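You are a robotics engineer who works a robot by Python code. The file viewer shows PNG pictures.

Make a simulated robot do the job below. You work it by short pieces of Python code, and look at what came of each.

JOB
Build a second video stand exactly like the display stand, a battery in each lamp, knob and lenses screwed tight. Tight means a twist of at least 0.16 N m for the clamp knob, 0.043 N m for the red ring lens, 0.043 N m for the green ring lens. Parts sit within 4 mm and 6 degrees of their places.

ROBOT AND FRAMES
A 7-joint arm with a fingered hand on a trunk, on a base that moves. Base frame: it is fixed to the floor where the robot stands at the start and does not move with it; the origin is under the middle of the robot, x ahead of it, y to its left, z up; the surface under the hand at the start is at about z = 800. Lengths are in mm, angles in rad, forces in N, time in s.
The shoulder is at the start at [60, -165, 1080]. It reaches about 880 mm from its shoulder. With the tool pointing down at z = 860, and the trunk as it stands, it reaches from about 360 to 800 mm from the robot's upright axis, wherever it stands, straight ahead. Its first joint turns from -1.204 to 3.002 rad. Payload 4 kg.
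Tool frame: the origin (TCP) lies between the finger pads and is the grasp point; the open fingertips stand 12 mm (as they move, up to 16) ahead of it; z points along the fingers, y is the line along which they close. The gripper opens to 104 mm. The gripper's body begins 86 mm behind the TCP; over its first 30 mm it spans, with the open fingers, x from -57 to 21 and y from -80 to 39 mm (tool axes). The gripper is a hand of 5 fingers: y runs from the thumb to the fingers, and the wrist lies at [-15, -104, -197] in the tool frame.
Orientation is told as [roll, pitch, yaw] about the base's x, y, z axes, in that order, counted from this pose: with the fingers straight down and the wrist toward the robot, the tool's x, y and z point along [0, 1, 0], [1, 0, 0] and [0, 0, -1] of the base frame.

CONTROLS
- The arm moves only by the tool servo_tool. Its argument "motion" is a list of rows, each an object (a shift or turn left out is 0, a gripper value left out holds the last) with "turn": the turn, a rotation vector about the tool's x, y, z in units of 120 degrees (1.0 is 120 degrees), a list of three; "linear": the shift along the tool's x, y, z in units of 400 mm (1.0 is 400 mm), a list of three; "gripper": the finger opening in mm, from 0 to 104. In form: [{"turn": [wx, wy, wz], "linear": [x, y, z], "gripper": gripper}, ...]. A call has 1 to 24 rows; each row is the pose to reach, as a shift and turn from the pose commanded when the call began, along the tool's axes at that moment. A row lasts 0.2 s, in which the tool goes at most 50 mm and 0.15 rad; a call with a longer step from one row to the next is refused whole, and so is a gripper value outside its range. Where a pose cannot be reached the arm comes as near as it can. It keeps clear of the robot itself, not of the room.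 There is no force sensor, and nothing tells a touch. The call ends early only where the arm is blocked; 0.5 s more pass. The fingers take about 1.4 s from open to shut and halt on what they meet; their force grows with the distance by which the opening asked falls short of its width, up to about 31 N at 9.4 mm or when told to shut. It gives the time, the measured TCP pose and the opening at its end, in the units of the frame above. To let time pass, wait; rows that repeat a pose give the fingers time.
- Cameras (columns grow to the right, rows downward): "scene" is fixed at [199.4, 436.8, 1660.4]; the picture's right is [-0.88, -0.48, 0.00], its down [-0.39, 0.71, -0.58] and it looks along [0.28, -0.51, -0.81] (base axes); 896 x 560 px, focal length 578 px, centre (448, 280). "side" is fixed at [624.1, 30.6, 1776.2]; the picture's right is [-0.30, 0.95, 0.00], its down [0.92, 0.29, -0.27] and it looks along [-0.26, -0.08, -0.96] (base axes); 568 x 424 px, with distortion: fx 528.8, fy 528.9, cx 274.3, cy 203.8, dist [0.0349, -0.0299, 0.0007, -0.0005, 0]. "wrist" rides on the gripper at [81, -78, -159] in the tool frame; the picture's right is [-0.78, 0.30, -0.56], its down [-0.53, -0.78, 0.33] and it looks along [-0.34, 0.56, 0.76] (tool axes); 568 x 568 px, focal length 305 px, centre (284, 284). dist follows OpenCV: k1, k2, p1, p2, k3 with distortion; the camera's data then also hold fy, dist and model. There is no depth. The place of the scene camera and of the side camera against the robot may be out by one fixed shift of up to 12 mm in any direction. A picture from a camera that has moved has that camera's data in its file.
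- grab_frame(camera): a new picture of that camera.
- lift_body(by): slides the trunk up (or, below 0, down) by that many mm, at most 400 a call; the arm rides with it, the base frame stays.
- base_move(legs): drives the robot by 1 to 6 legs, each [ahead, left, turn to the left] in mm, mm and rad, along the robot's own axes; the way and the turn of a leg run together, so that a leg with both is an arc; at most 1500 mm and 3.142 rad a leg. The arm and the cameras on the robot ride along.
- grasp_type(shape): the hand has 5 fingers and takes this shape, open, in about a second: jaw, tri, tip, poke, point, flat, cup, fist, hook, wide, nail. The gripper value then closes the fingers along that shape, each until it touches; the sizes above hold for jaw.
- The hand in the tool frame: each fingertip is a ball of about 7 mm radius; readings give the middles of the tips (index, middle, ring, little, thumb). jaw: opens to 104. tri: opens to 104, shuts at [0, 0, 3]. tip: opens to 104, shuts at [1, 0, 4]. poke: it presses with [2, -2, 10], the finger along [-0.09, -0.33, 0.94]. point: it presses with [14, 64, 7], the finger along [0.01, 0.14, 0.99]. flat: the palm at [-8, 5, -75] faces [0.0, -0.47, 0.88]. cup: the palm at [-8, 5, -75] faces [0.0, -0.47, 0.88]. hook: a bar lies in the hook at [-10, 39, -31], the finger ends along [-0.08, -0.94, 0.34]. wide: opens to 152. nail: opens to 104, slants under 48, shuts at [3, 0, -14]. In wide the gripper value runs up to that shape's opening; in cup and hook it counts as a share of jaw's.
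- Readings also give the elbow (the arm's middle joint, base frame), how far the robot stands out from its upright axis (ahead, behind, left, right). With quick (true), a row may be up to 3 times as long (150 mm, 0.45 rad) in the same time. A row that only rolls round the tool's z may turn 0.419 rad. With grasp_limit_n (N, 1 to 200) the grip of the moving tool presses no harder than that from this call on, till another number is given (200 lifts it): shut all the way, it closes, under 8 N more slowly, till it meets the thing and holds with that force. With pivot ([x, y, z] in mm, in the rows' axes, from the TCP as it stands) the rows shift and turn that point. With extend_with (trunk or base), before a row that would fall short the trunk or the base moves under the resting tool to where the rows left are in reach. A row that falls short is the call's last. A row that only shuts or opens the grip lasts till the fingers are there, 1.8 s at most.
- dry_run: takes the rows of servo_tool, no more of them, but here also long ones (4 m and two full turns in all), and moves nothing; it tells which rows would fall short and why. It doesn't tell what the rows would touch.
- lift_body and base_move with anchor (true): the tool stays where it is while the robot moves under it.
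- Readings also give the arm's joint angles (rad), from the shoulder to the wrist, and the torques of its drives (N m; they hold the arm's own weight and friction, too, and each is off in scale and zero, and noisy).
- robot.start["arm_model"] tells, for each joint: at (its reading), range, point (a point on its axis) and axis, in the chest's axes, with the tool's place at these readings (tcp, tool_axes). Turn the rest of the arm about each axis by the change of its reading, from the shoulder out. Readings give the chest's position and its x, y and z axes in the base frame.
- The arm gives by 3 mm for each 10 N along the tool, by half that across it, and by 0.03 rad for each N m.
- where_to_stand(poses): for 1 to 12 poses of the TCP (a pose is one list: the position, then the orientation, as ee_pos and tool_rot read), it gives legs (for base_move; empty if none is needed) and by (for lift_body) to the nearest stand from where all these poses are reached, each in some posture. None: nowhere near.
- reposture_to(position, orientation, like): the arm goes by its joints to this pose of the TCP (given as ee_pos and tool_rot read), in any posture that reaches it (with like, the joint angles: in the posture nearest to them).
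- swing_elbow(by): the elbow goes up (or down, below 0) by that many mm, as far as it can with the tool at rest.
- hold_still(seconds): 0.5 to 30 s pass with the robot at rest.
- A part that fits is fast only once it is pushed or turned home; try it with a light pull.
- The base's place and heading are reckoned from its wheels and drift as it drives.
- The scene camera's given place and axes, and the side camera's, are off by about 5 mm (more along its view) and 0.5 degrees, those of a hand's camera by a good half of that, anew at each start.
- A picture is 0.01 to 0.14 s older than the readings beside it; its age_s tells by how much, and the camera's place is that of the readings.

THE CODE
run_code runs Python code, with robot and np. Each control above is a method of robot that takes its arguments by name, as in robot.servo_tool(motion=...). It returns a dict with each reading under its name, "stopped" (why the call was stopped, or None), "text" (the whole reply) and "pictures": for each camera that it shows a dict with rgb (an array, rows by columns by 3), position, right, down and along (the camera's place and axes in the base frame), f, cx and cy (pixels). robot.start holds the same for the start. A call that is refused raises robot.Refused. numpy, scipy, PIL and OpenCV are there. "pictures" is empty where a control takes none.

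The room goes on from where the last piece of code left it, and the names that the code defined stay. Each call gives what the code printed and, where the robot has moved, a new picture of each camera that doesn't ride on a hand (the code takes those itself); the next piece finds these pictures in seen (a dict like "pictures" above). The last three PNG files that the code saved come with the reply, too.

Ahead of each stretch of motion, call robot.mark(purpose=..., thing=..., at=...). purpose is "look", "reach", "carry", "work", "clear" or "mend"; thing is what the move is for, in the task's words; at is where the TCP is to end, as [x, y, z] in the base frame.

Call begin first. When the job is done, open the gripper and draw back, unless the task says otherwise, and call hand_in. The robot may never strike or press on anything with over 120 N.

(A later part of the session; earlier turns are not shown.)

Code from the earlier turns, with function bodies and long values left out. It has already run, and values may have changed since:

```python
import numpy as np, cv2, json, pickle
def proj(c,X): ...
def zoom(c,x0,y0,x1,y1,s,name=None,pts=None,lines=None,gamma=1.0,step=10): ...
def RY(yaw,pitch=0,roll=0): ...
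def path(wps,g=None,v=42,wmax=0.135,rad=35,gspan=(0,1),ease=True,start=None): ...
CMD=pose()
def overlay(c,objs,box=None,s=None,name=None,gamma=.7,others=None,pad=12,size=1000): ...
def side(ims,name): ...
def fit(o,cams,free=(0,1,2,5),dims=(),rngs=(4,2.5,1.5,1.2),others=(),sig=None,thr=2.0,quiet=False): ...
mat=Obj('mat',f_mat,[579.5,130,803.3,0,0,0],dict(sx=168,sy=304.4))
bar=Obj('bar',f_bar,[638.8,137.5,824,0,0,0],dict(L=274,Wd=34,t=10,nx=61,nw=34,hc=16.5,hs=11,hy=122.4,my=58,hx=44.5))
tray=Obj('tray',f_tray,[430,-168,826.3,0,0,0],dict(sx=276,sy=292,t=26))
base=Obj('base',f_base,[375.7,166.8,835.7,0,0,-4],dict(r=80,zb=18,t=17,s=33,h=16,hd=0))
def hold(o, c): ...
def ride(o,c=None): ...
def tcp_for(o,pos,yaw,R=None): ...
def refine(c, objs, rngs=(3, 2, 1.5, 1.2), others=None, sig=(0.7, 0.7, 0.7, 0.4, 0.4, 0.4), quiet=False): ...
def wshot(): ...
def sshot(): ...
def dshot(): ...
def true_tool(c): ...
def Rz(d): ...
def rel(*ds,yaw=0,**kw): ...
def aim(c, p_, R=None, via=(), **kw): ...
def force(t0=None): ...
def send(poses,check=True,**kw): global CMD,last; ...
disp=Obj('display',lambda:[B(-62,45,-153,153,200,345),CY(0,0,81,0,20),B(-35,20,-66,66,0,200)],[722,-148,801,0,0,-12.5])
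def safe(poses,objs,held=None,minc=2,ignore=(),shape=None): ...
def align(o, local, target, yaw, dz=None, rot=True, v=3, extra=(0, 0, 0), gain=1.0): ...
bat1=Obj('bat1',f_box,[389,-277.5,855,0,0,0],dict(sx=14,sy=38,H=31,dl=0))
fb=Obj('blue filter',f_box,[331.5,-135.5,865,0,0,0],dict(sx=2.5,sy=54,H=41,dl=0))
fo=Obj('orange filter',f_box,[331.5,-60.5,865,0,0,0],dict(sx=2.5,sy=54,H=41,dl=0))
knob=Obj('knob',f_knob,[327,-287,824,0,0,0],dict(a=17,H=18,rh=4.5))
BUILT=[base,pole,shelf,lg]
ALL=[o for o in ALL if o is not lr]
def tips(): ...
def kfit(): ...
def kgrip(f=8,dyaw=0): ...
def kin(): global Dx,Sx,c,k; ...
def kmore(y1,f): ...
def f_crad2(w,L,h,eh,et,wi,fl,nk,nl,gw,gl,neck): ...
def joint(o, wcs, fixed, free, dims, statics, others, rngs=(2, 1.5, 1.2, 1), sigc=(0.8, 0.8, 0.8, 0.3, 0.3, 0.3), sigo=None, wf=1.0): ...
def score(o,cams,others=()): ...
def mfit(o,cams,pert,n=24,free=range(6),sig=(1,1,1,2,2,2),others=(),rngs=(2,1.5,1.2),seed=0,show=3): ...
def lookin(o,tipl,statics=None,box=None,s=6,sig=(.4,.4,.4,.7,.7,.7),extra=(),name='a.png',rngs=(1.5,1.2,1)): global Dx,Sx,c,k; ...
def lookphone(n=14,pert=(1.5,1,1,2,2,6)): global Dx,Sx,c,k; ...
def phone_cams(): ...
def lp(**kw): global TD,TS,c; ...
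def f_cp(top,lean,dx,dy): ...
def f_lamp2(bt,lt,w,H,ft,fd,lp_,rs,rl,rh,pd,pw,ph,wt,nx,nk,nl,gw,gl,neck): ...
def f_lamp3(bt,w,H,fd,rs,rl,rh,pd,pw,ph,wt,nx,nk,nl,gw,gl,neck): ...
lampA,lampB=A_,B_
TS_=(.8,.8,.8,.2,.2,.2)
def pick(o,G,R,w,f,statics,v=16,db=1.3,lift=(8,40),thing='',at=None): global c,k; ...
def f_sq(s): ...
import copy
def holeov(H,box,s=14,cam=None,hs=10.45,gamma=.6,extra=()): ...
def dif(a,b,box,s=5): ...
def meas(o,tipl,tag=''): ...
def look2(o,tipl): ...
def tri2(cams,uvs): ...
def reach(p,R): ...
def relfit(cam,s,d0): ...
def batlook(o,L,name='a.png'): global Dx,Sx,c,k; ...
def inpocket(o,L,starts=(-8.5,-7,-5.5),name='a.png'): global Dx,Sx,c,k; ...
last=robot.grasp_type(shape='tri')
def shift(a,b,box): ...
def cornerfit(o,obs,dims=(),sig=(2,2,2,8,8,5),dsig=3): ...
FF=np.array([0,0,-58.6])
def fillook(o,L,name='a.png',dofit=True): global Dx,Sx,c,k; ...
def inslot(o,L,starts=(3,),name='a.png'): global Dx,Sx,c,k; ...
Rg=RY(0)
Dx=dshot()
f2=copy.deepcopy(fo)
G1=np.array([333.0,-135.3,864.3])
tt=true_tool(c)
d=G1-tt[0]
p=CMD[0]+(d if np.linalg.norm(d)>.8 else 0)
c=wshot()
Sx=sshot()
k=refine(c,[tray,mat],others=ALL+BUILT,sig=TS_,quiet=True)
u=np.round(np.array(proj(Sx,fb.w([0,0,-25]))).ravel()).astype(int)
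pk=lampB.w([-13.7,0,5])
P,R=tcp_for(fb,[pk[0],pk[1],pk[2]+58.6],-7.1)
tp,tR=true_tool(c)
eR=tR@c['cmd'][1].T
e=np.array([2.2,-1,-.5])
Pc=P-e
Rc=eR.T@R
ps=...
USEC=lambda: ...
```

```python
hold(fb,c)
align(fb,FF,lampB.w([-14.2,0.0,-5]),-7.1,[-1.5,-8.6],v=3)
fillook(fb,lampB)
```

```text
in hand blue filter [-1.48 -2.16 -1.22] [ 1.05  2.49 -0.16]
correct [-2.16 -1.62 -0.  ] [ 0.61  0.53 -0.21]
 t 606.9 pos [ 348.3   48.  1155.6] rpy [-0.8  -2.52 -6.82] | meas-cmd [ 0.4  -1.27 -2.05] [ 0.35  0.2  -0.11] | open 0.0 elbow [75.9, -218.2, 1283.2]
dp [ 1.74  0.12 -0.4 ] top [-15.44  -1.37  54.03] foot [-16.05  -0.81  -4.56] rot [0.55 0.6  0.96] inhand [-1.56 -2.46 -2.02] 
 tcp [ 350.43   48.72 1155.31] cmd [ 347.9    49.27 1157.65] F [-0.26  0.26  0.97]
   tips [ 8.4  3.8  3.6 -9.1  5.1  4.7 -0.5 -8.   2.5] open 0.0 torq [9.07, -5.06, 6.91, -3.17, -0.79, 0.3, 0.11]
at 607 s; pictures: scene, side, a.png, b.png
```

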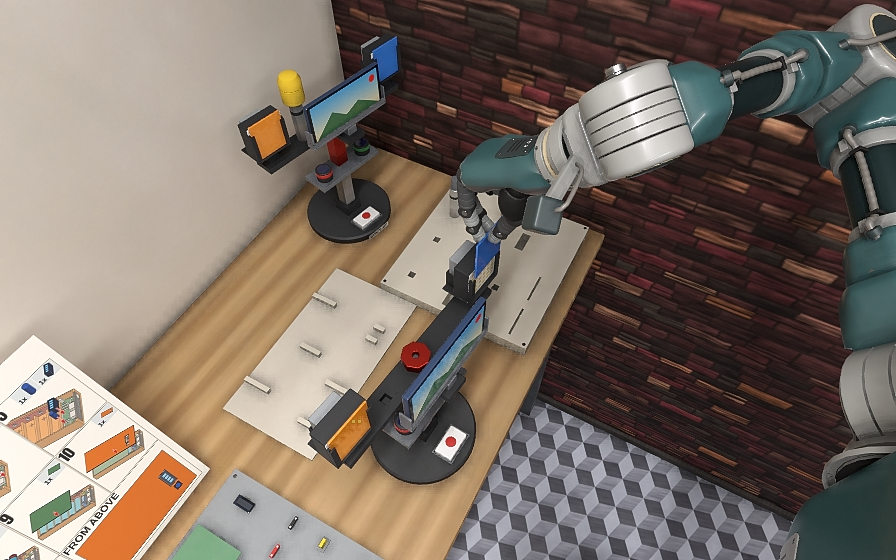

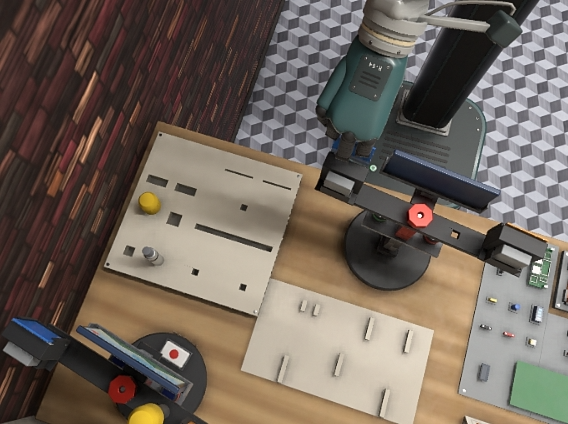

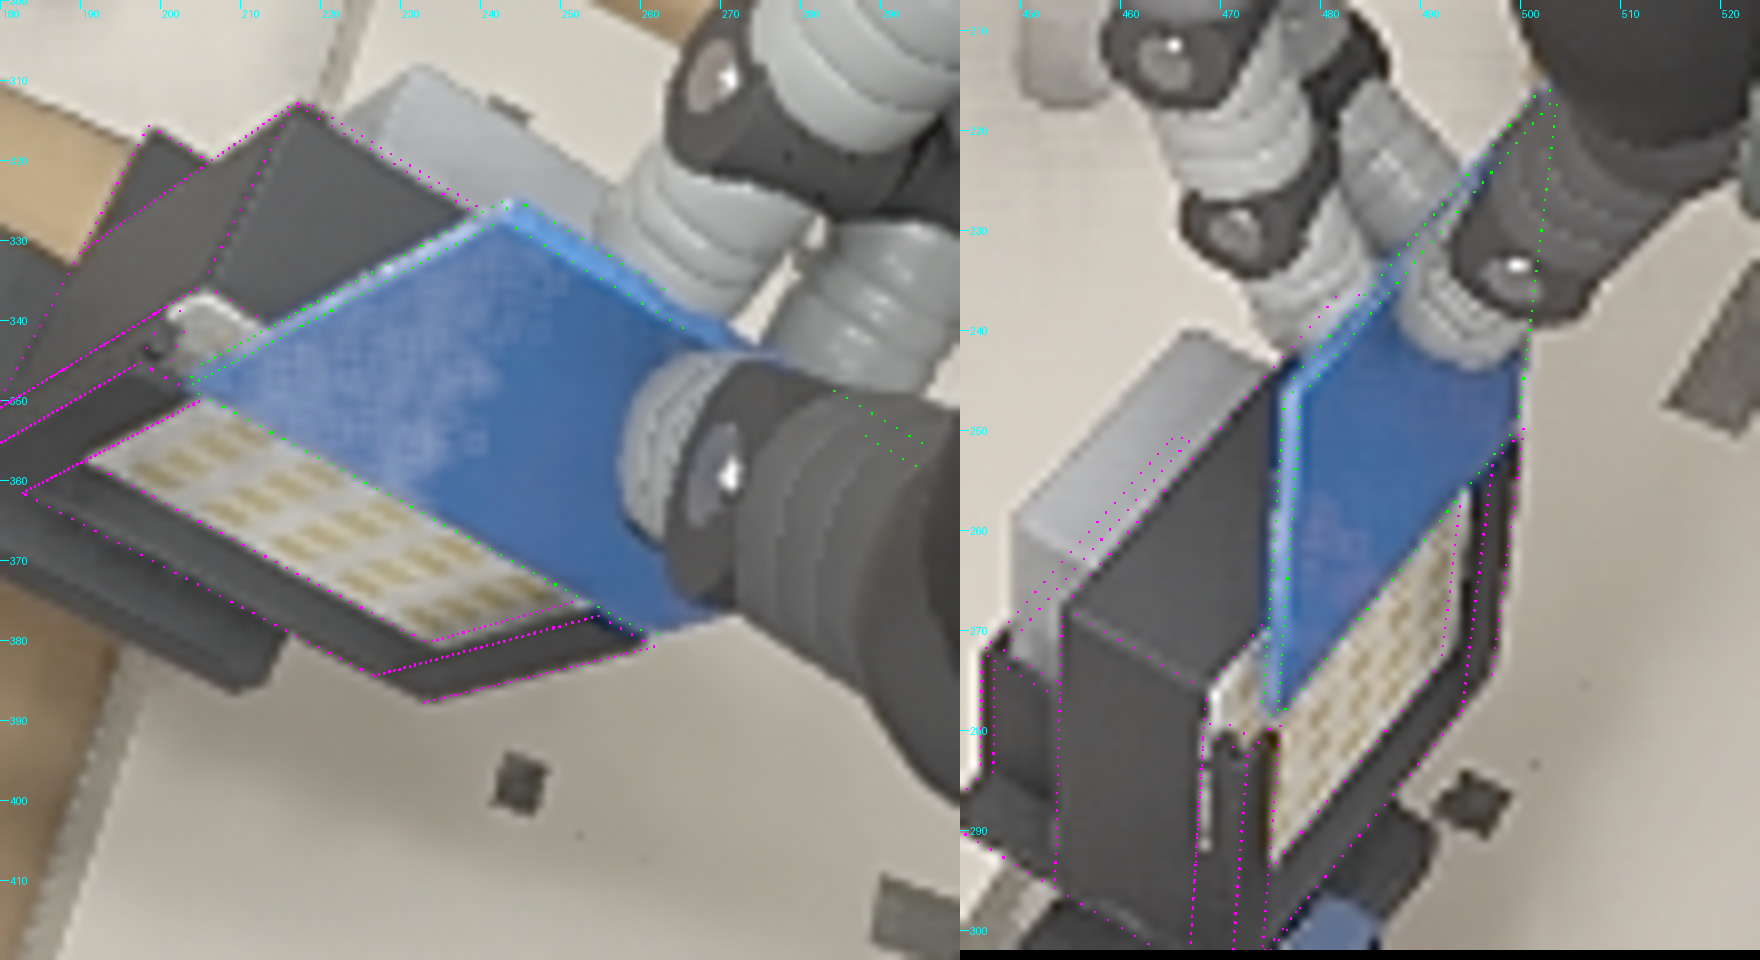

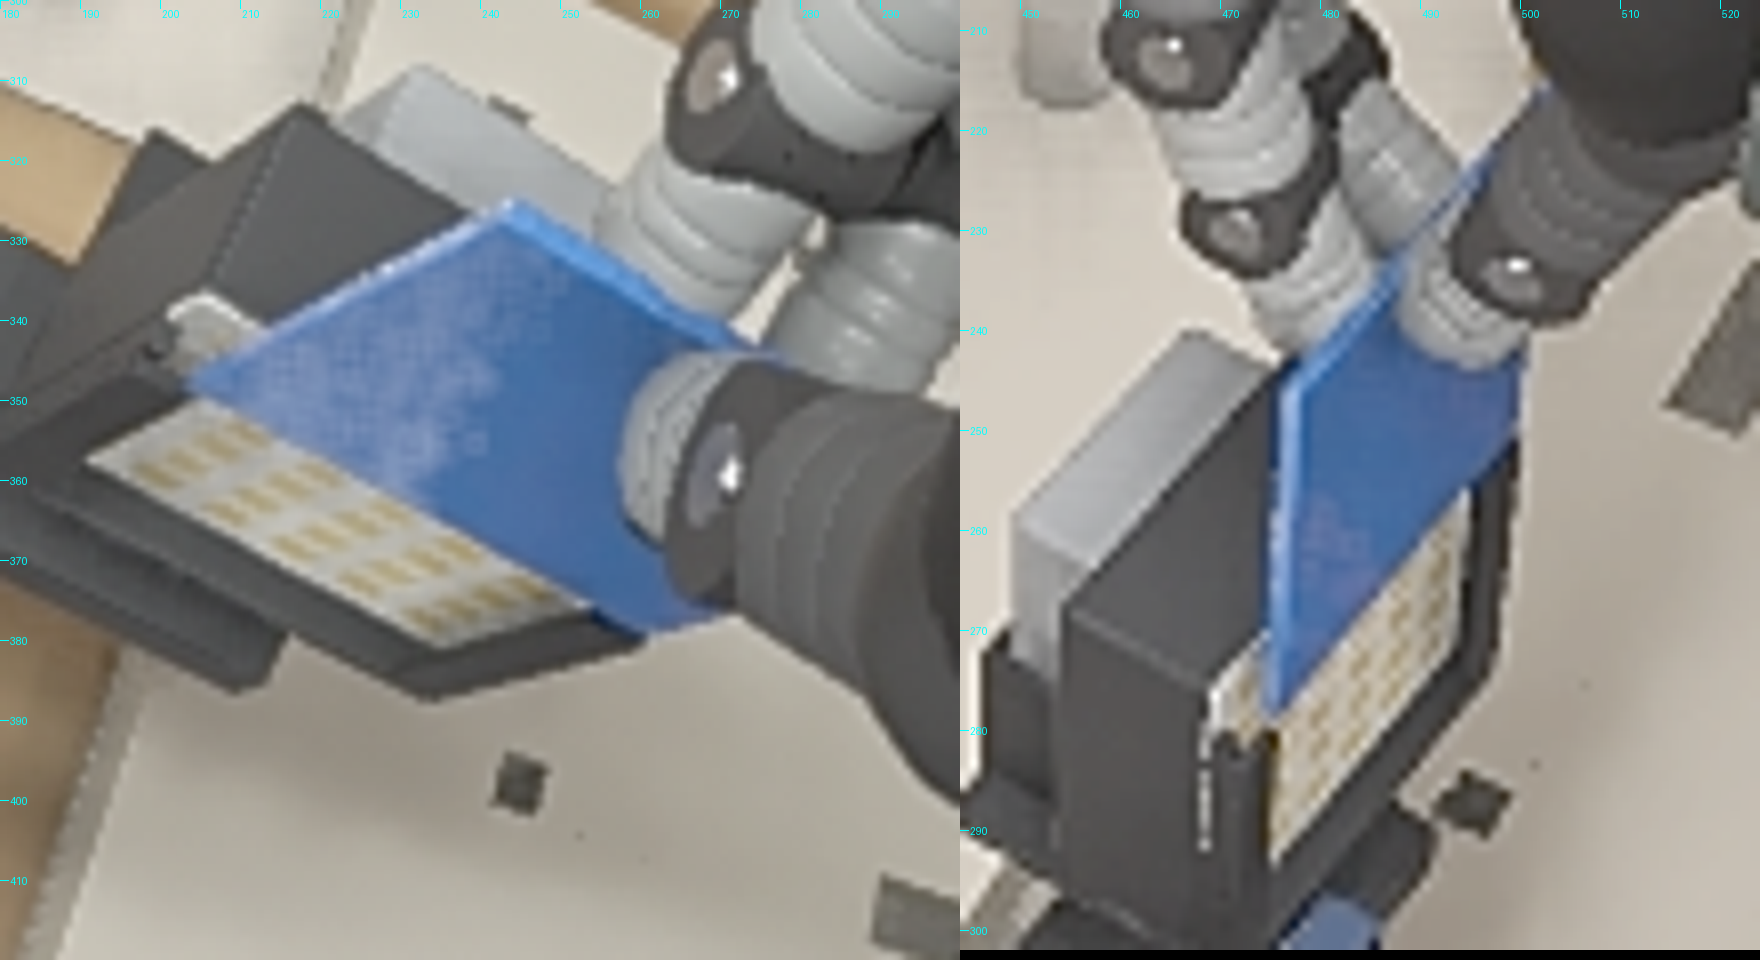

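```python
hold(fb,c)
align(fb,FF,lampB.w([-12.7,0.0,-5]),-7.1,[-.3],v=2.2)
fillook(fb,lampB)
```

```text
in hand blue filter [-1.56 -2.46 -2.02] [1.34 2.71 0.63]
correct [3.23 1.01 0.  ] [-0.68 -0.21 -0.96]
 t 607.7 pos [ 353.3   50.4 1156.3] rpy [-1.83 -2.64 -7.68] | meas-cmd [ 2.17  0.12 -1.05] [ 0.    0.43 -0.06] | open 0.0 elbow [82.2, -212.2, 1286.2]
dp [ 0.97 -0.33 -0.84] top [-12.27  -0.27  53.48] foot [-12.73  -0.49  -5.12] rot [-0.22  0.45  0.02] inhand [-1.62 -2.54 -2.03] 
 tcp [ 353.82   49.39 1154.75] cmd [ 351.13   50.28 1157.35] F [0.69 0.23 0.35]
   tips [ 8.4  3.8  3.6 -9.1  5.1  4.7 -0.5 -8.   2.5] open 0.0 torq [9.37, -5.14, 6.93, -2.98, -0.75, 0.15, 0.16]
at 608 s; pictures: scene, side, a.png, b.png
```

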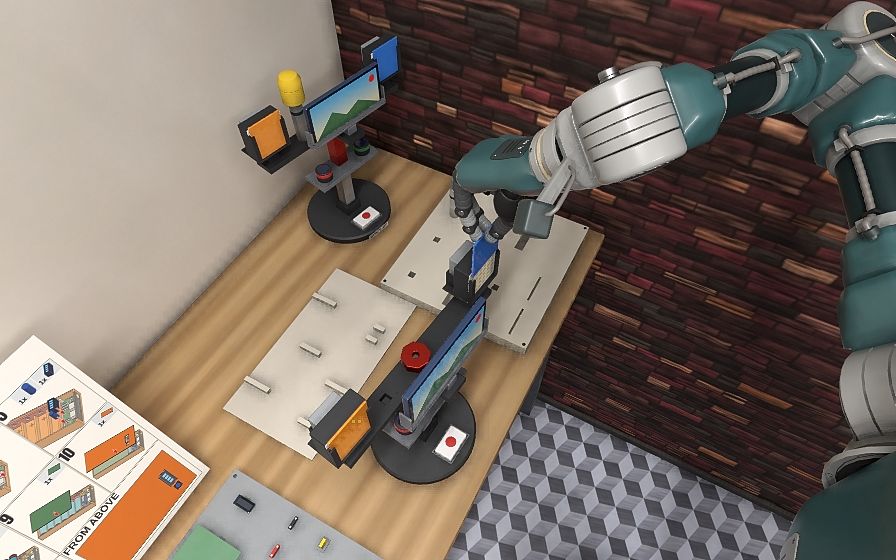

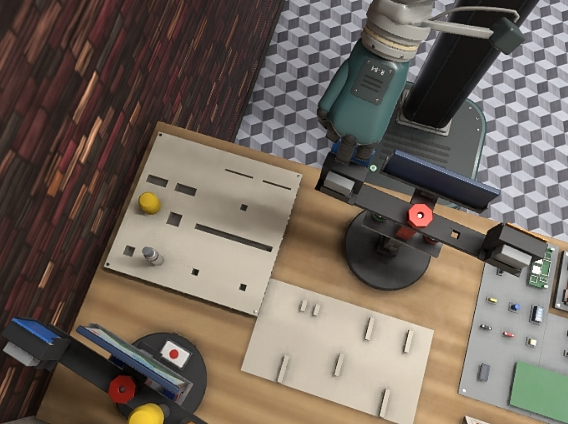

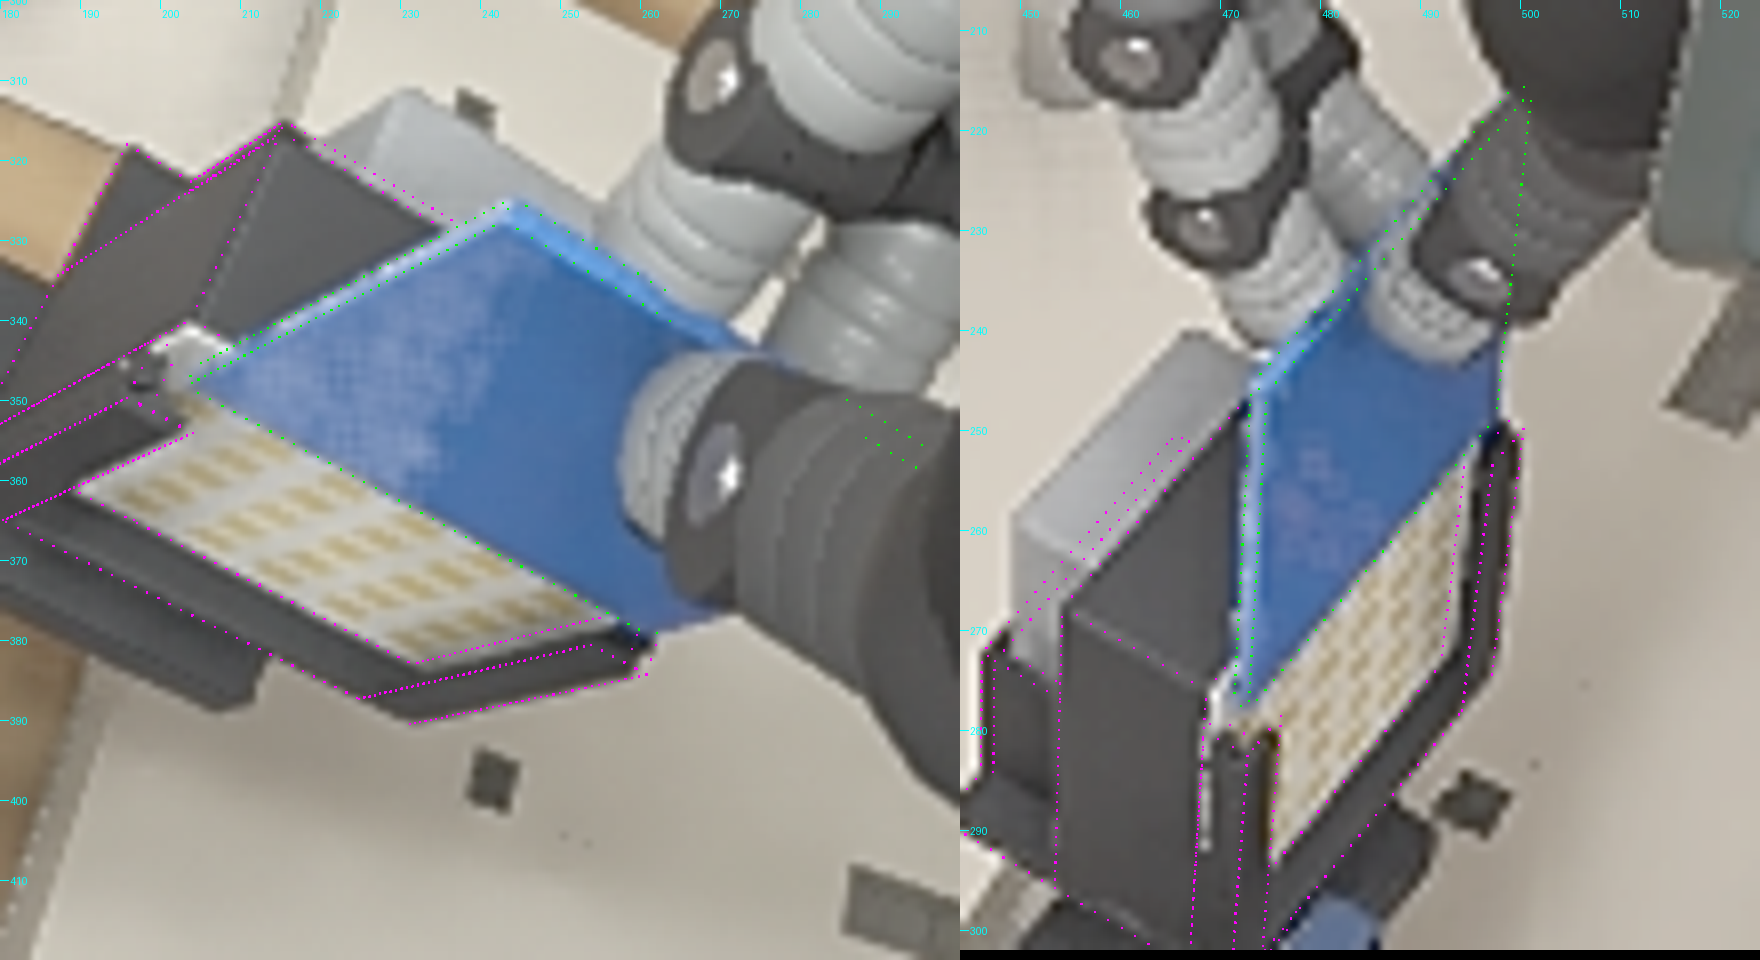

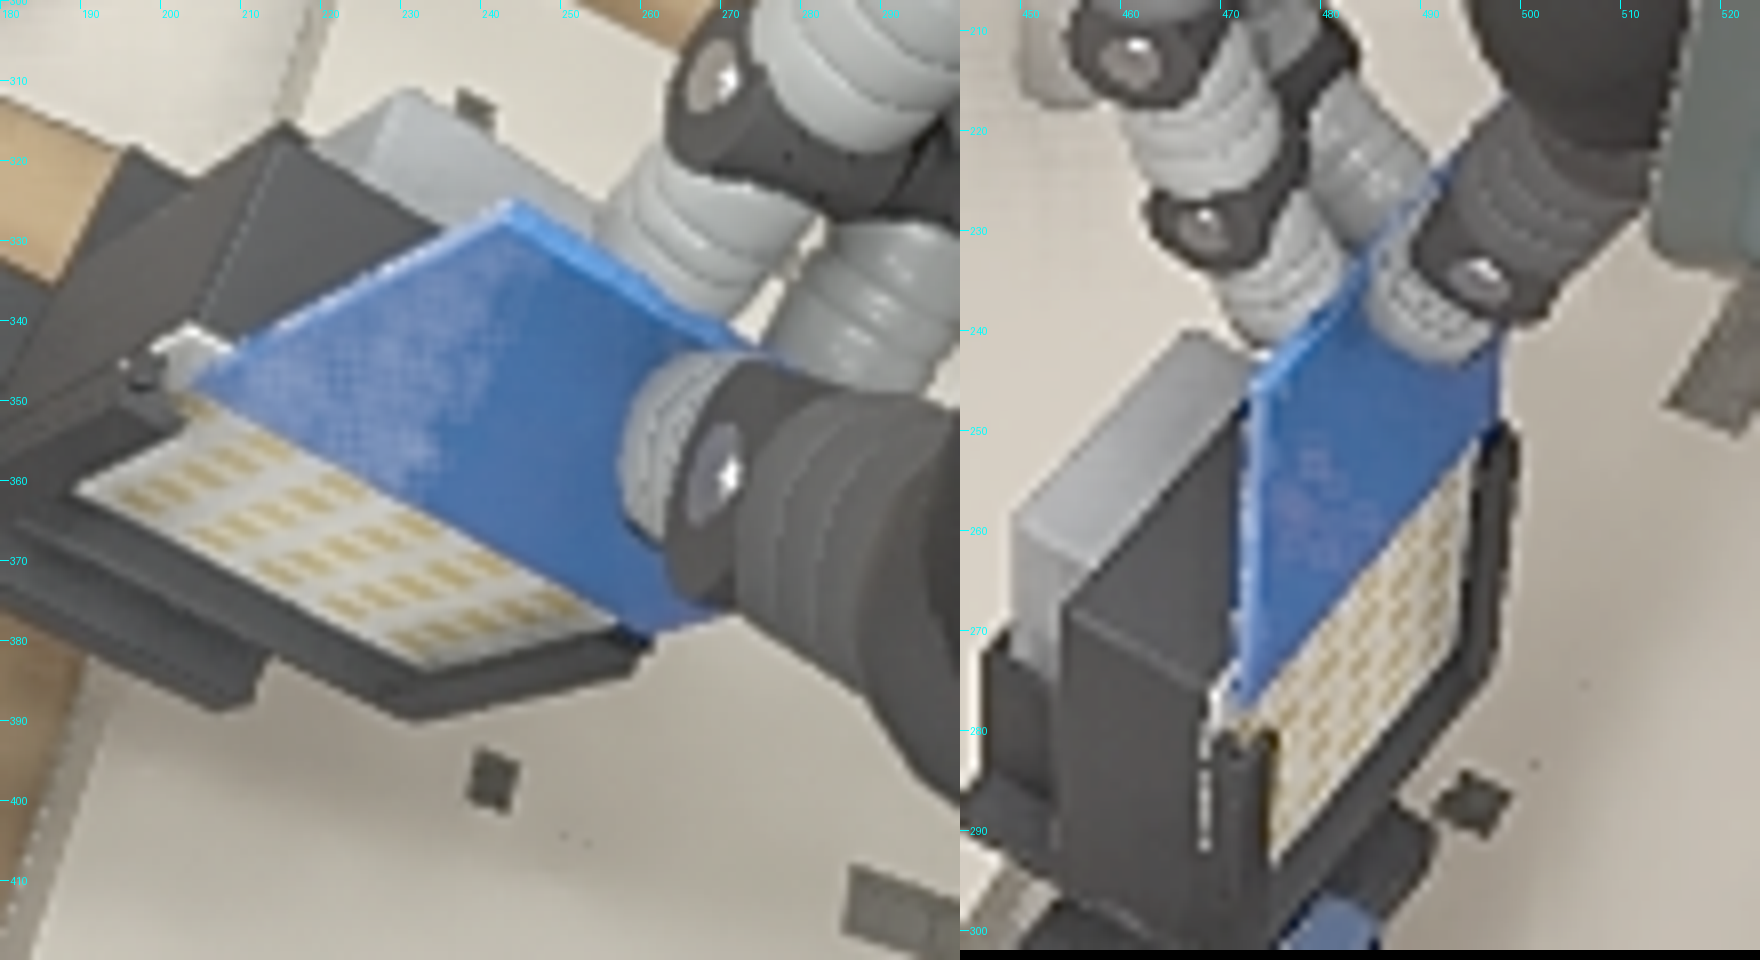

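```python
Rl,tl=lampB.Rt(); p0=CMD[0].copy()
send([(p0+Rl@np.array(d),CMD[1],0) for d in ((.2,.4,-1.5),(.2,.4,-4),(.2,.4,-7),(.1,.4,-10),(0,.4,-11))])
fillook(fb,lampB)
```

```text
dp [ 1.4  -0.1  -0.87] top [-12.52   0.98  43.09] foot [-13.29   0.05 -15.5 ] rot [-0.91  0.76  0.39] inhand [-1.25 -2.73 -2.03] 
 tcp [ 353.92   50.28 1144.37] cmd [ 351.24   50.69 1146.35] F [ 0.95 -0.18 -0.07]
   tips [ 7.5  3.4  3.8 -6.9  3.9  4.6 -0.5 -8.   2.5] open 0.0 torq [9.48, -5.3, 7.13, -2.89, -0.71, 0.19, 0.14]
at 609 s; pictures: scene, side, a.png, b.png
```

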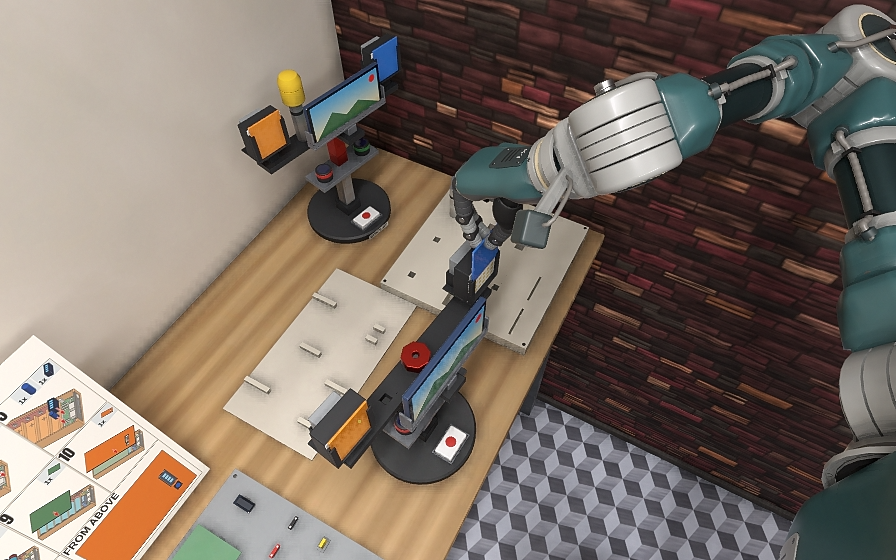

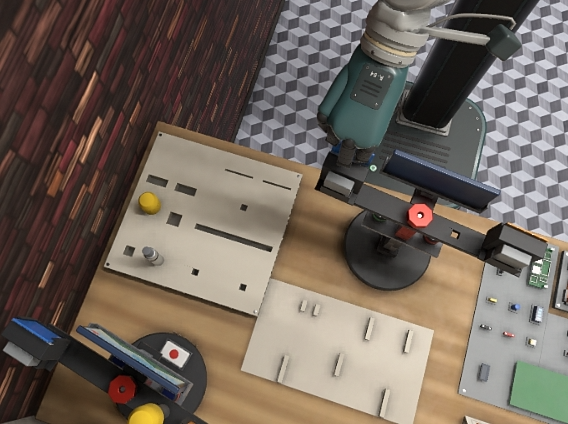

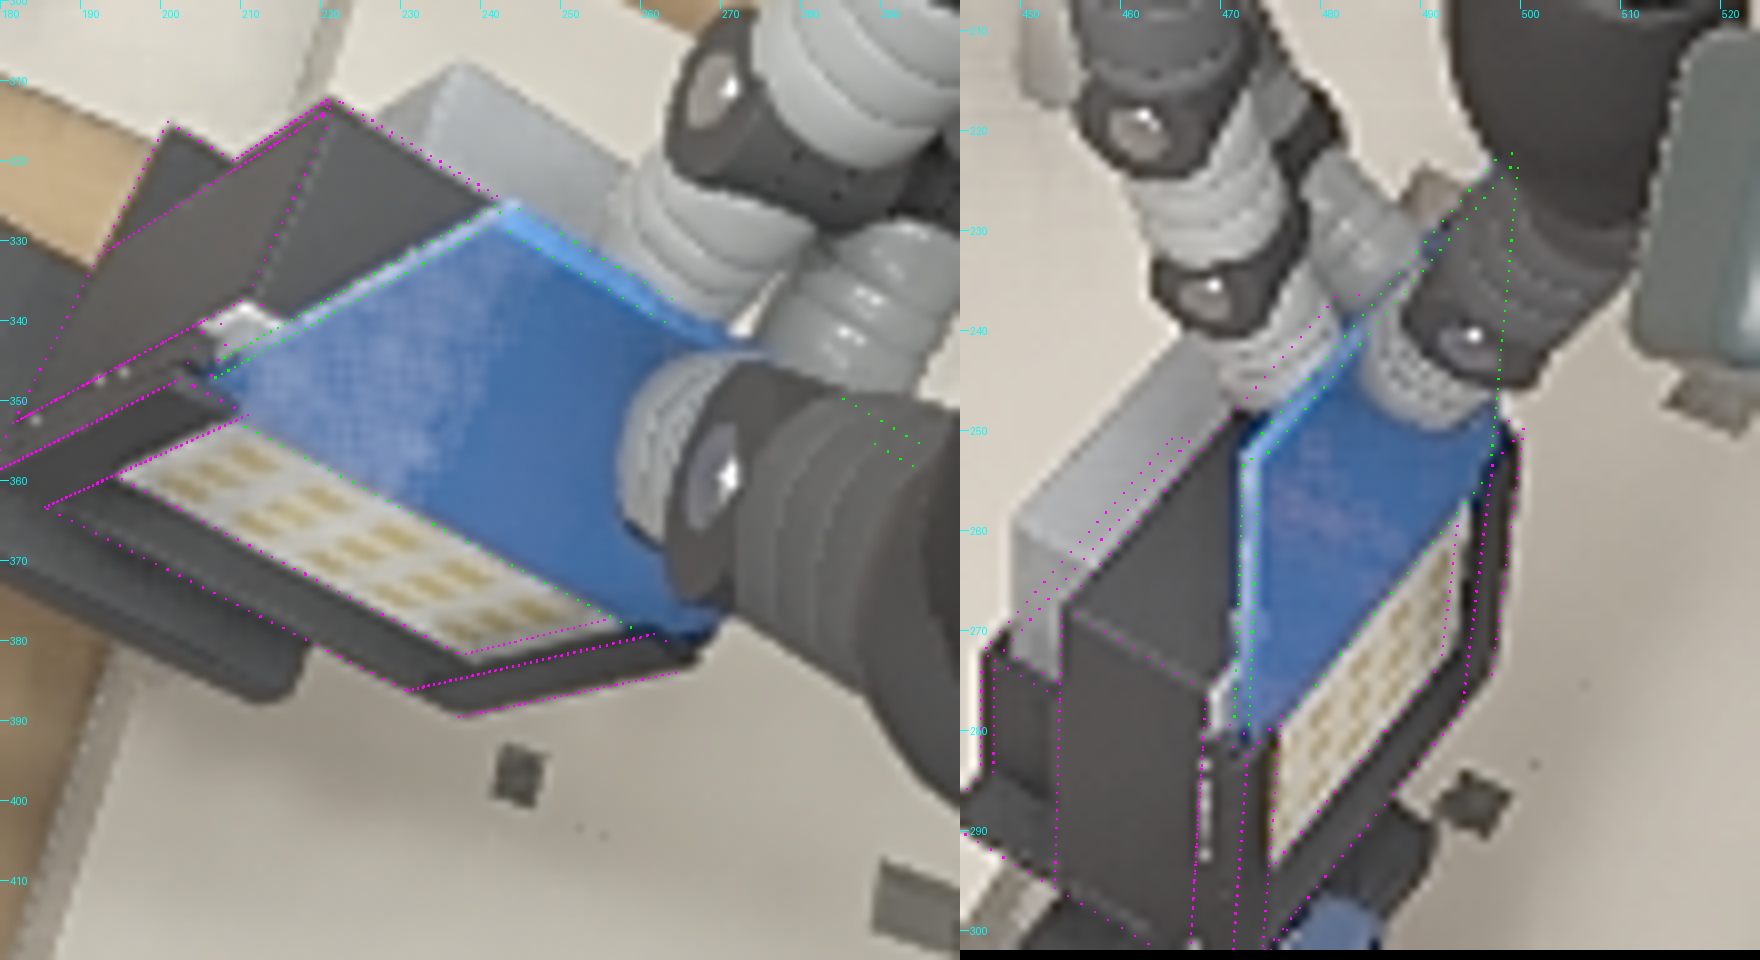

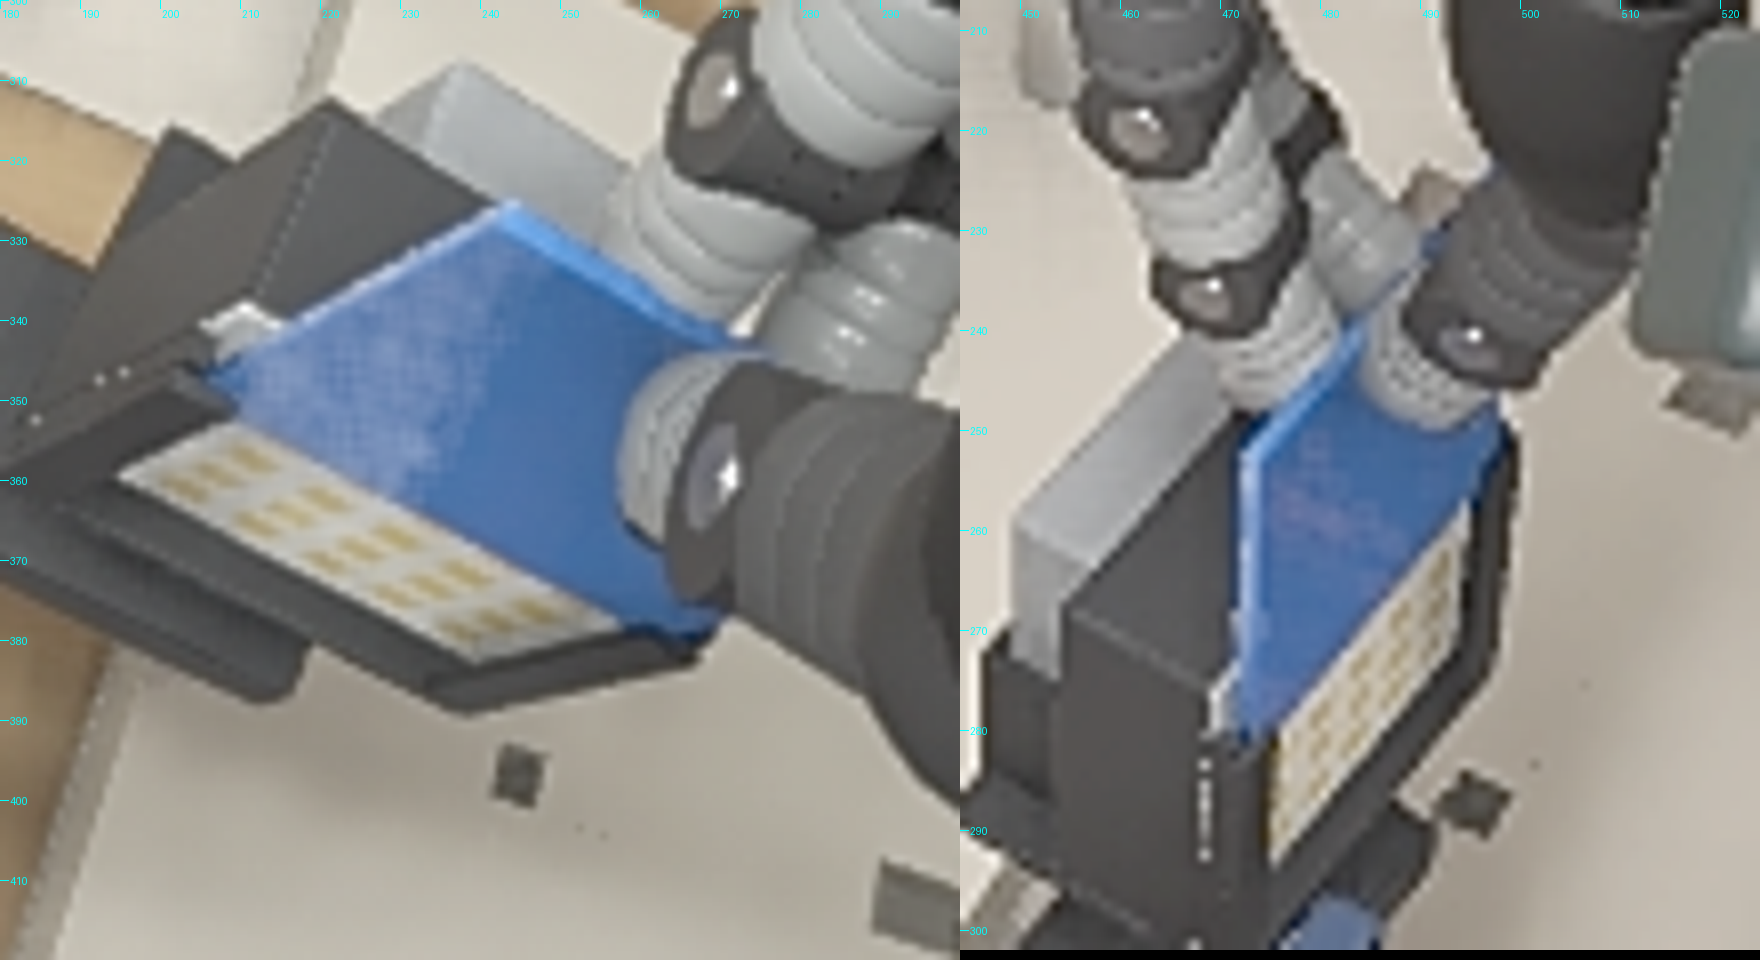

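```python
d=Rl@np.array([-.7,-.7,0])
rel(d+[0,0,-7],d+[0,0,-29.5],v=5); print(force()); assert abs(force()[2])<5
send([(CMD[0],CMD[1],16)]); tips()
t=inslot(fb,lampB)
```

```text
t 610.7 pos [ 352.    49.8 1116.9] rpy [-1.78 -2.69 -7.62] | meas-cmd [ 1.54 -0.28  0.05] [ 0.05  0.36 -0.  ] | open 0.0 elbow [77.8, -220.7, 1277.4]
[ 1.54 -0.45  1.01]
   tips [  7.9  15.6   4.2  -8.8  15.    4.9   0.2 -16.    2.6] open 15.2 torq [9.59, -5.1, 7.26, -2.48, -0.75, 0.16, 0.14]
top [-12.56   0.68   3.91] rot [-0.11  0.93  0.05]
dp [ 1.05 -0.26 -0.9 ] tcp local [-10.4    1.38  11.87] cmd [ 350.46   50.08 1116.85] F [ 2.44  0.01 -0.92]
at 612 s; pictures: scene, side, a.png
```

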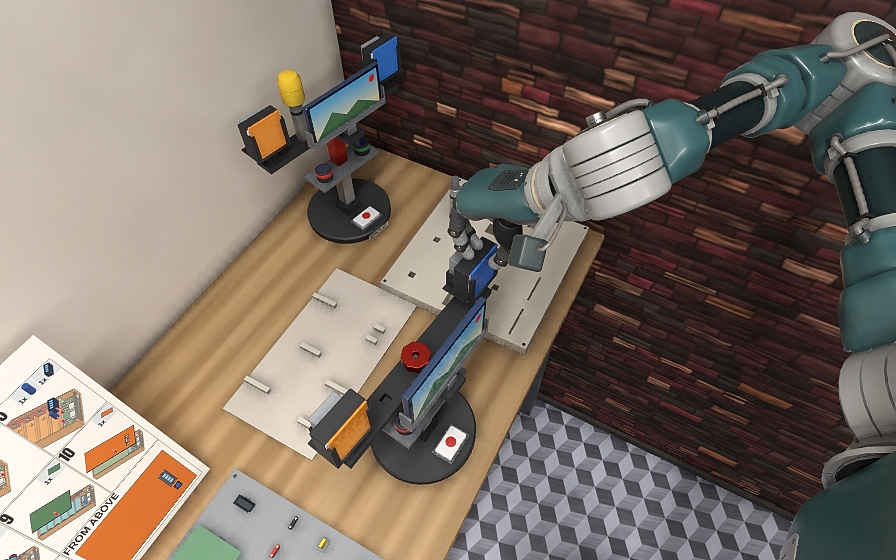

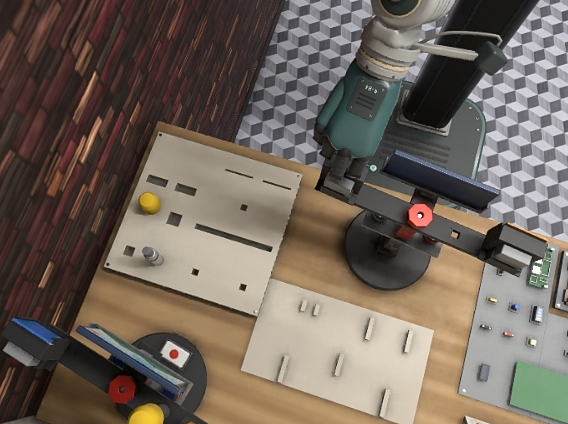

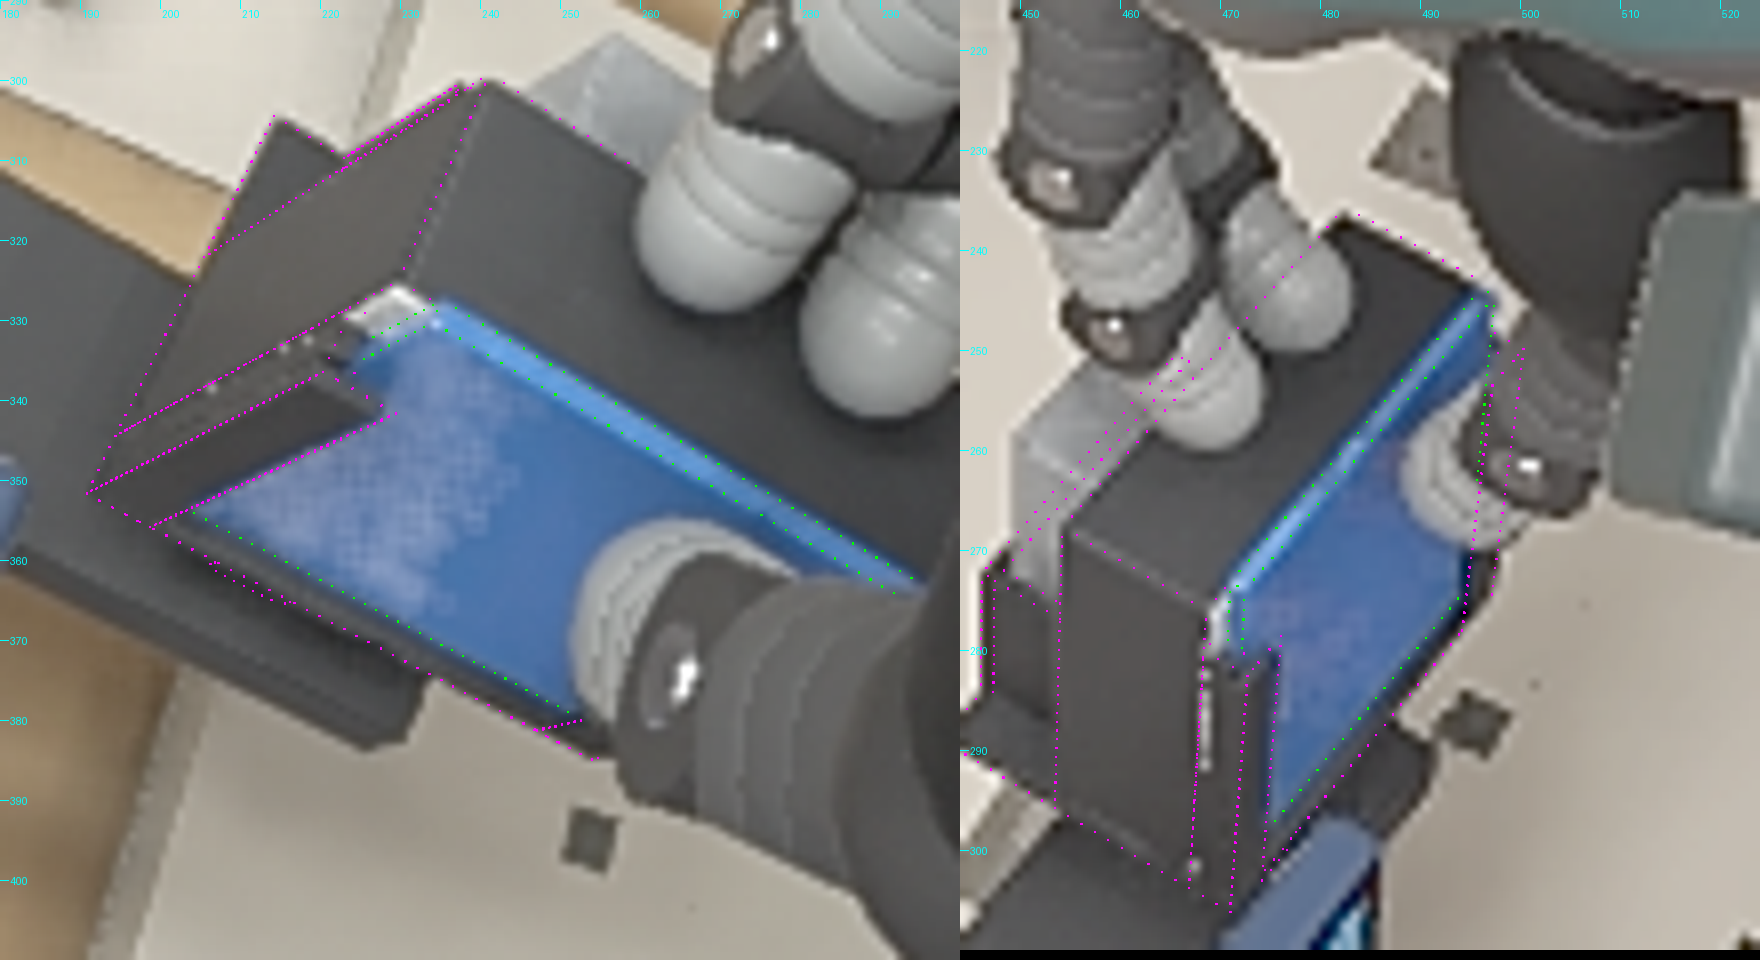

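```python
robot.mark(purpose='work',thing='blue filter',at=[336.0,50.0,1116.0])
tp,tR=true_tool(c); ft=np.array(last['fingertips'][:2]).mean(0); fl=Rl.T@(tp+tR@ft-tl); print(fl)
dx=-12.3-fl[0]; dy=-fl[1]; zc=4.0+7-fl[2]; print(dx,dy,zc)
rel(Rl@[dx*.15,0,zc+3.5],Rl@[dx,dy,zc+3.5],Rl@[dx,dy,zc+2],v=7,rad=3)
t=inslot(fb,lampB,name='b.png'); tp,tR=true_tool(c); fl=Rl.T@(tp+tR@ft-tl); print('fingers',fl)
dx=-13.2-fl[0]; zc=4.0+7-fl[2]
assert abs(dx)<4 and -6<zc<1
dx=dx*.7 if abs(dx)>.9 else 0
rel(Rl@[dx,0,zc+.7],Rl@[dx,0,zc-6.5],v=3); tips()
t=inslot(fb,lampB); tp,tR=true_tool(c); ft=np.array(last['fingertips'][:2]).mean(0); print('fingers',Rl.T@(tp+tR@ft-tl))
```

```text
[5.06 0.64 7.92]
-17.355180472654183 -0.6436686312469108 3.0823739326842006
 t 613.8 pos [ 333.9   51.6 1122.4] rpy [-1.83 -2.69 -7.56] | meas-cmd [0.77 0.02 0.56] [-0.    0.37  0.05] | open 15.2 elbow [69.7, -221.4, 1275.7]
top [-12.41   0.51   3.74] rot [-0.16  1.07  0.  ]
dp [ 1.13 -0.13 -1.14] tcp local [-27.98  -0.08  17.77] cmd [ 333.13   51.58 1121.84] F [-0.03 -1.54  1.8 ]
fingers [-12.52  -0.81  13.84]
 t 615.2 pos [ 334.6   51.  1117.4] rpy [-1.49 -3.44 -7.91] | meas-cmd [ 1.42 -0.59  4.9 ] [ 0.24 -0.41 -0.27] | open 15.9 elbow [68.5, -223.1, 1274.6]
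   tips [  9.3  14.    3.2  -8.8  15.    4.9   0.2 -16.    2.6] open 15.9 torq [5.11, -6.17, 3.66, -0.78, 0.66, 0.09, 0.09]
top [-14.67   1.81   5.63] rot [ 0.12 -0.23  0.2 ]
dp [ 1.82  0.08 -1.02] tcp local [-26.32   0.15  13.03] cmd [ 333.18   51.59 1112.5 ] F [ 2.35 -3.31 10.33]
fingers [-11.64   0.12   9.7 ]
at 615 s; pictures: scene, side, b.png, a.png
```

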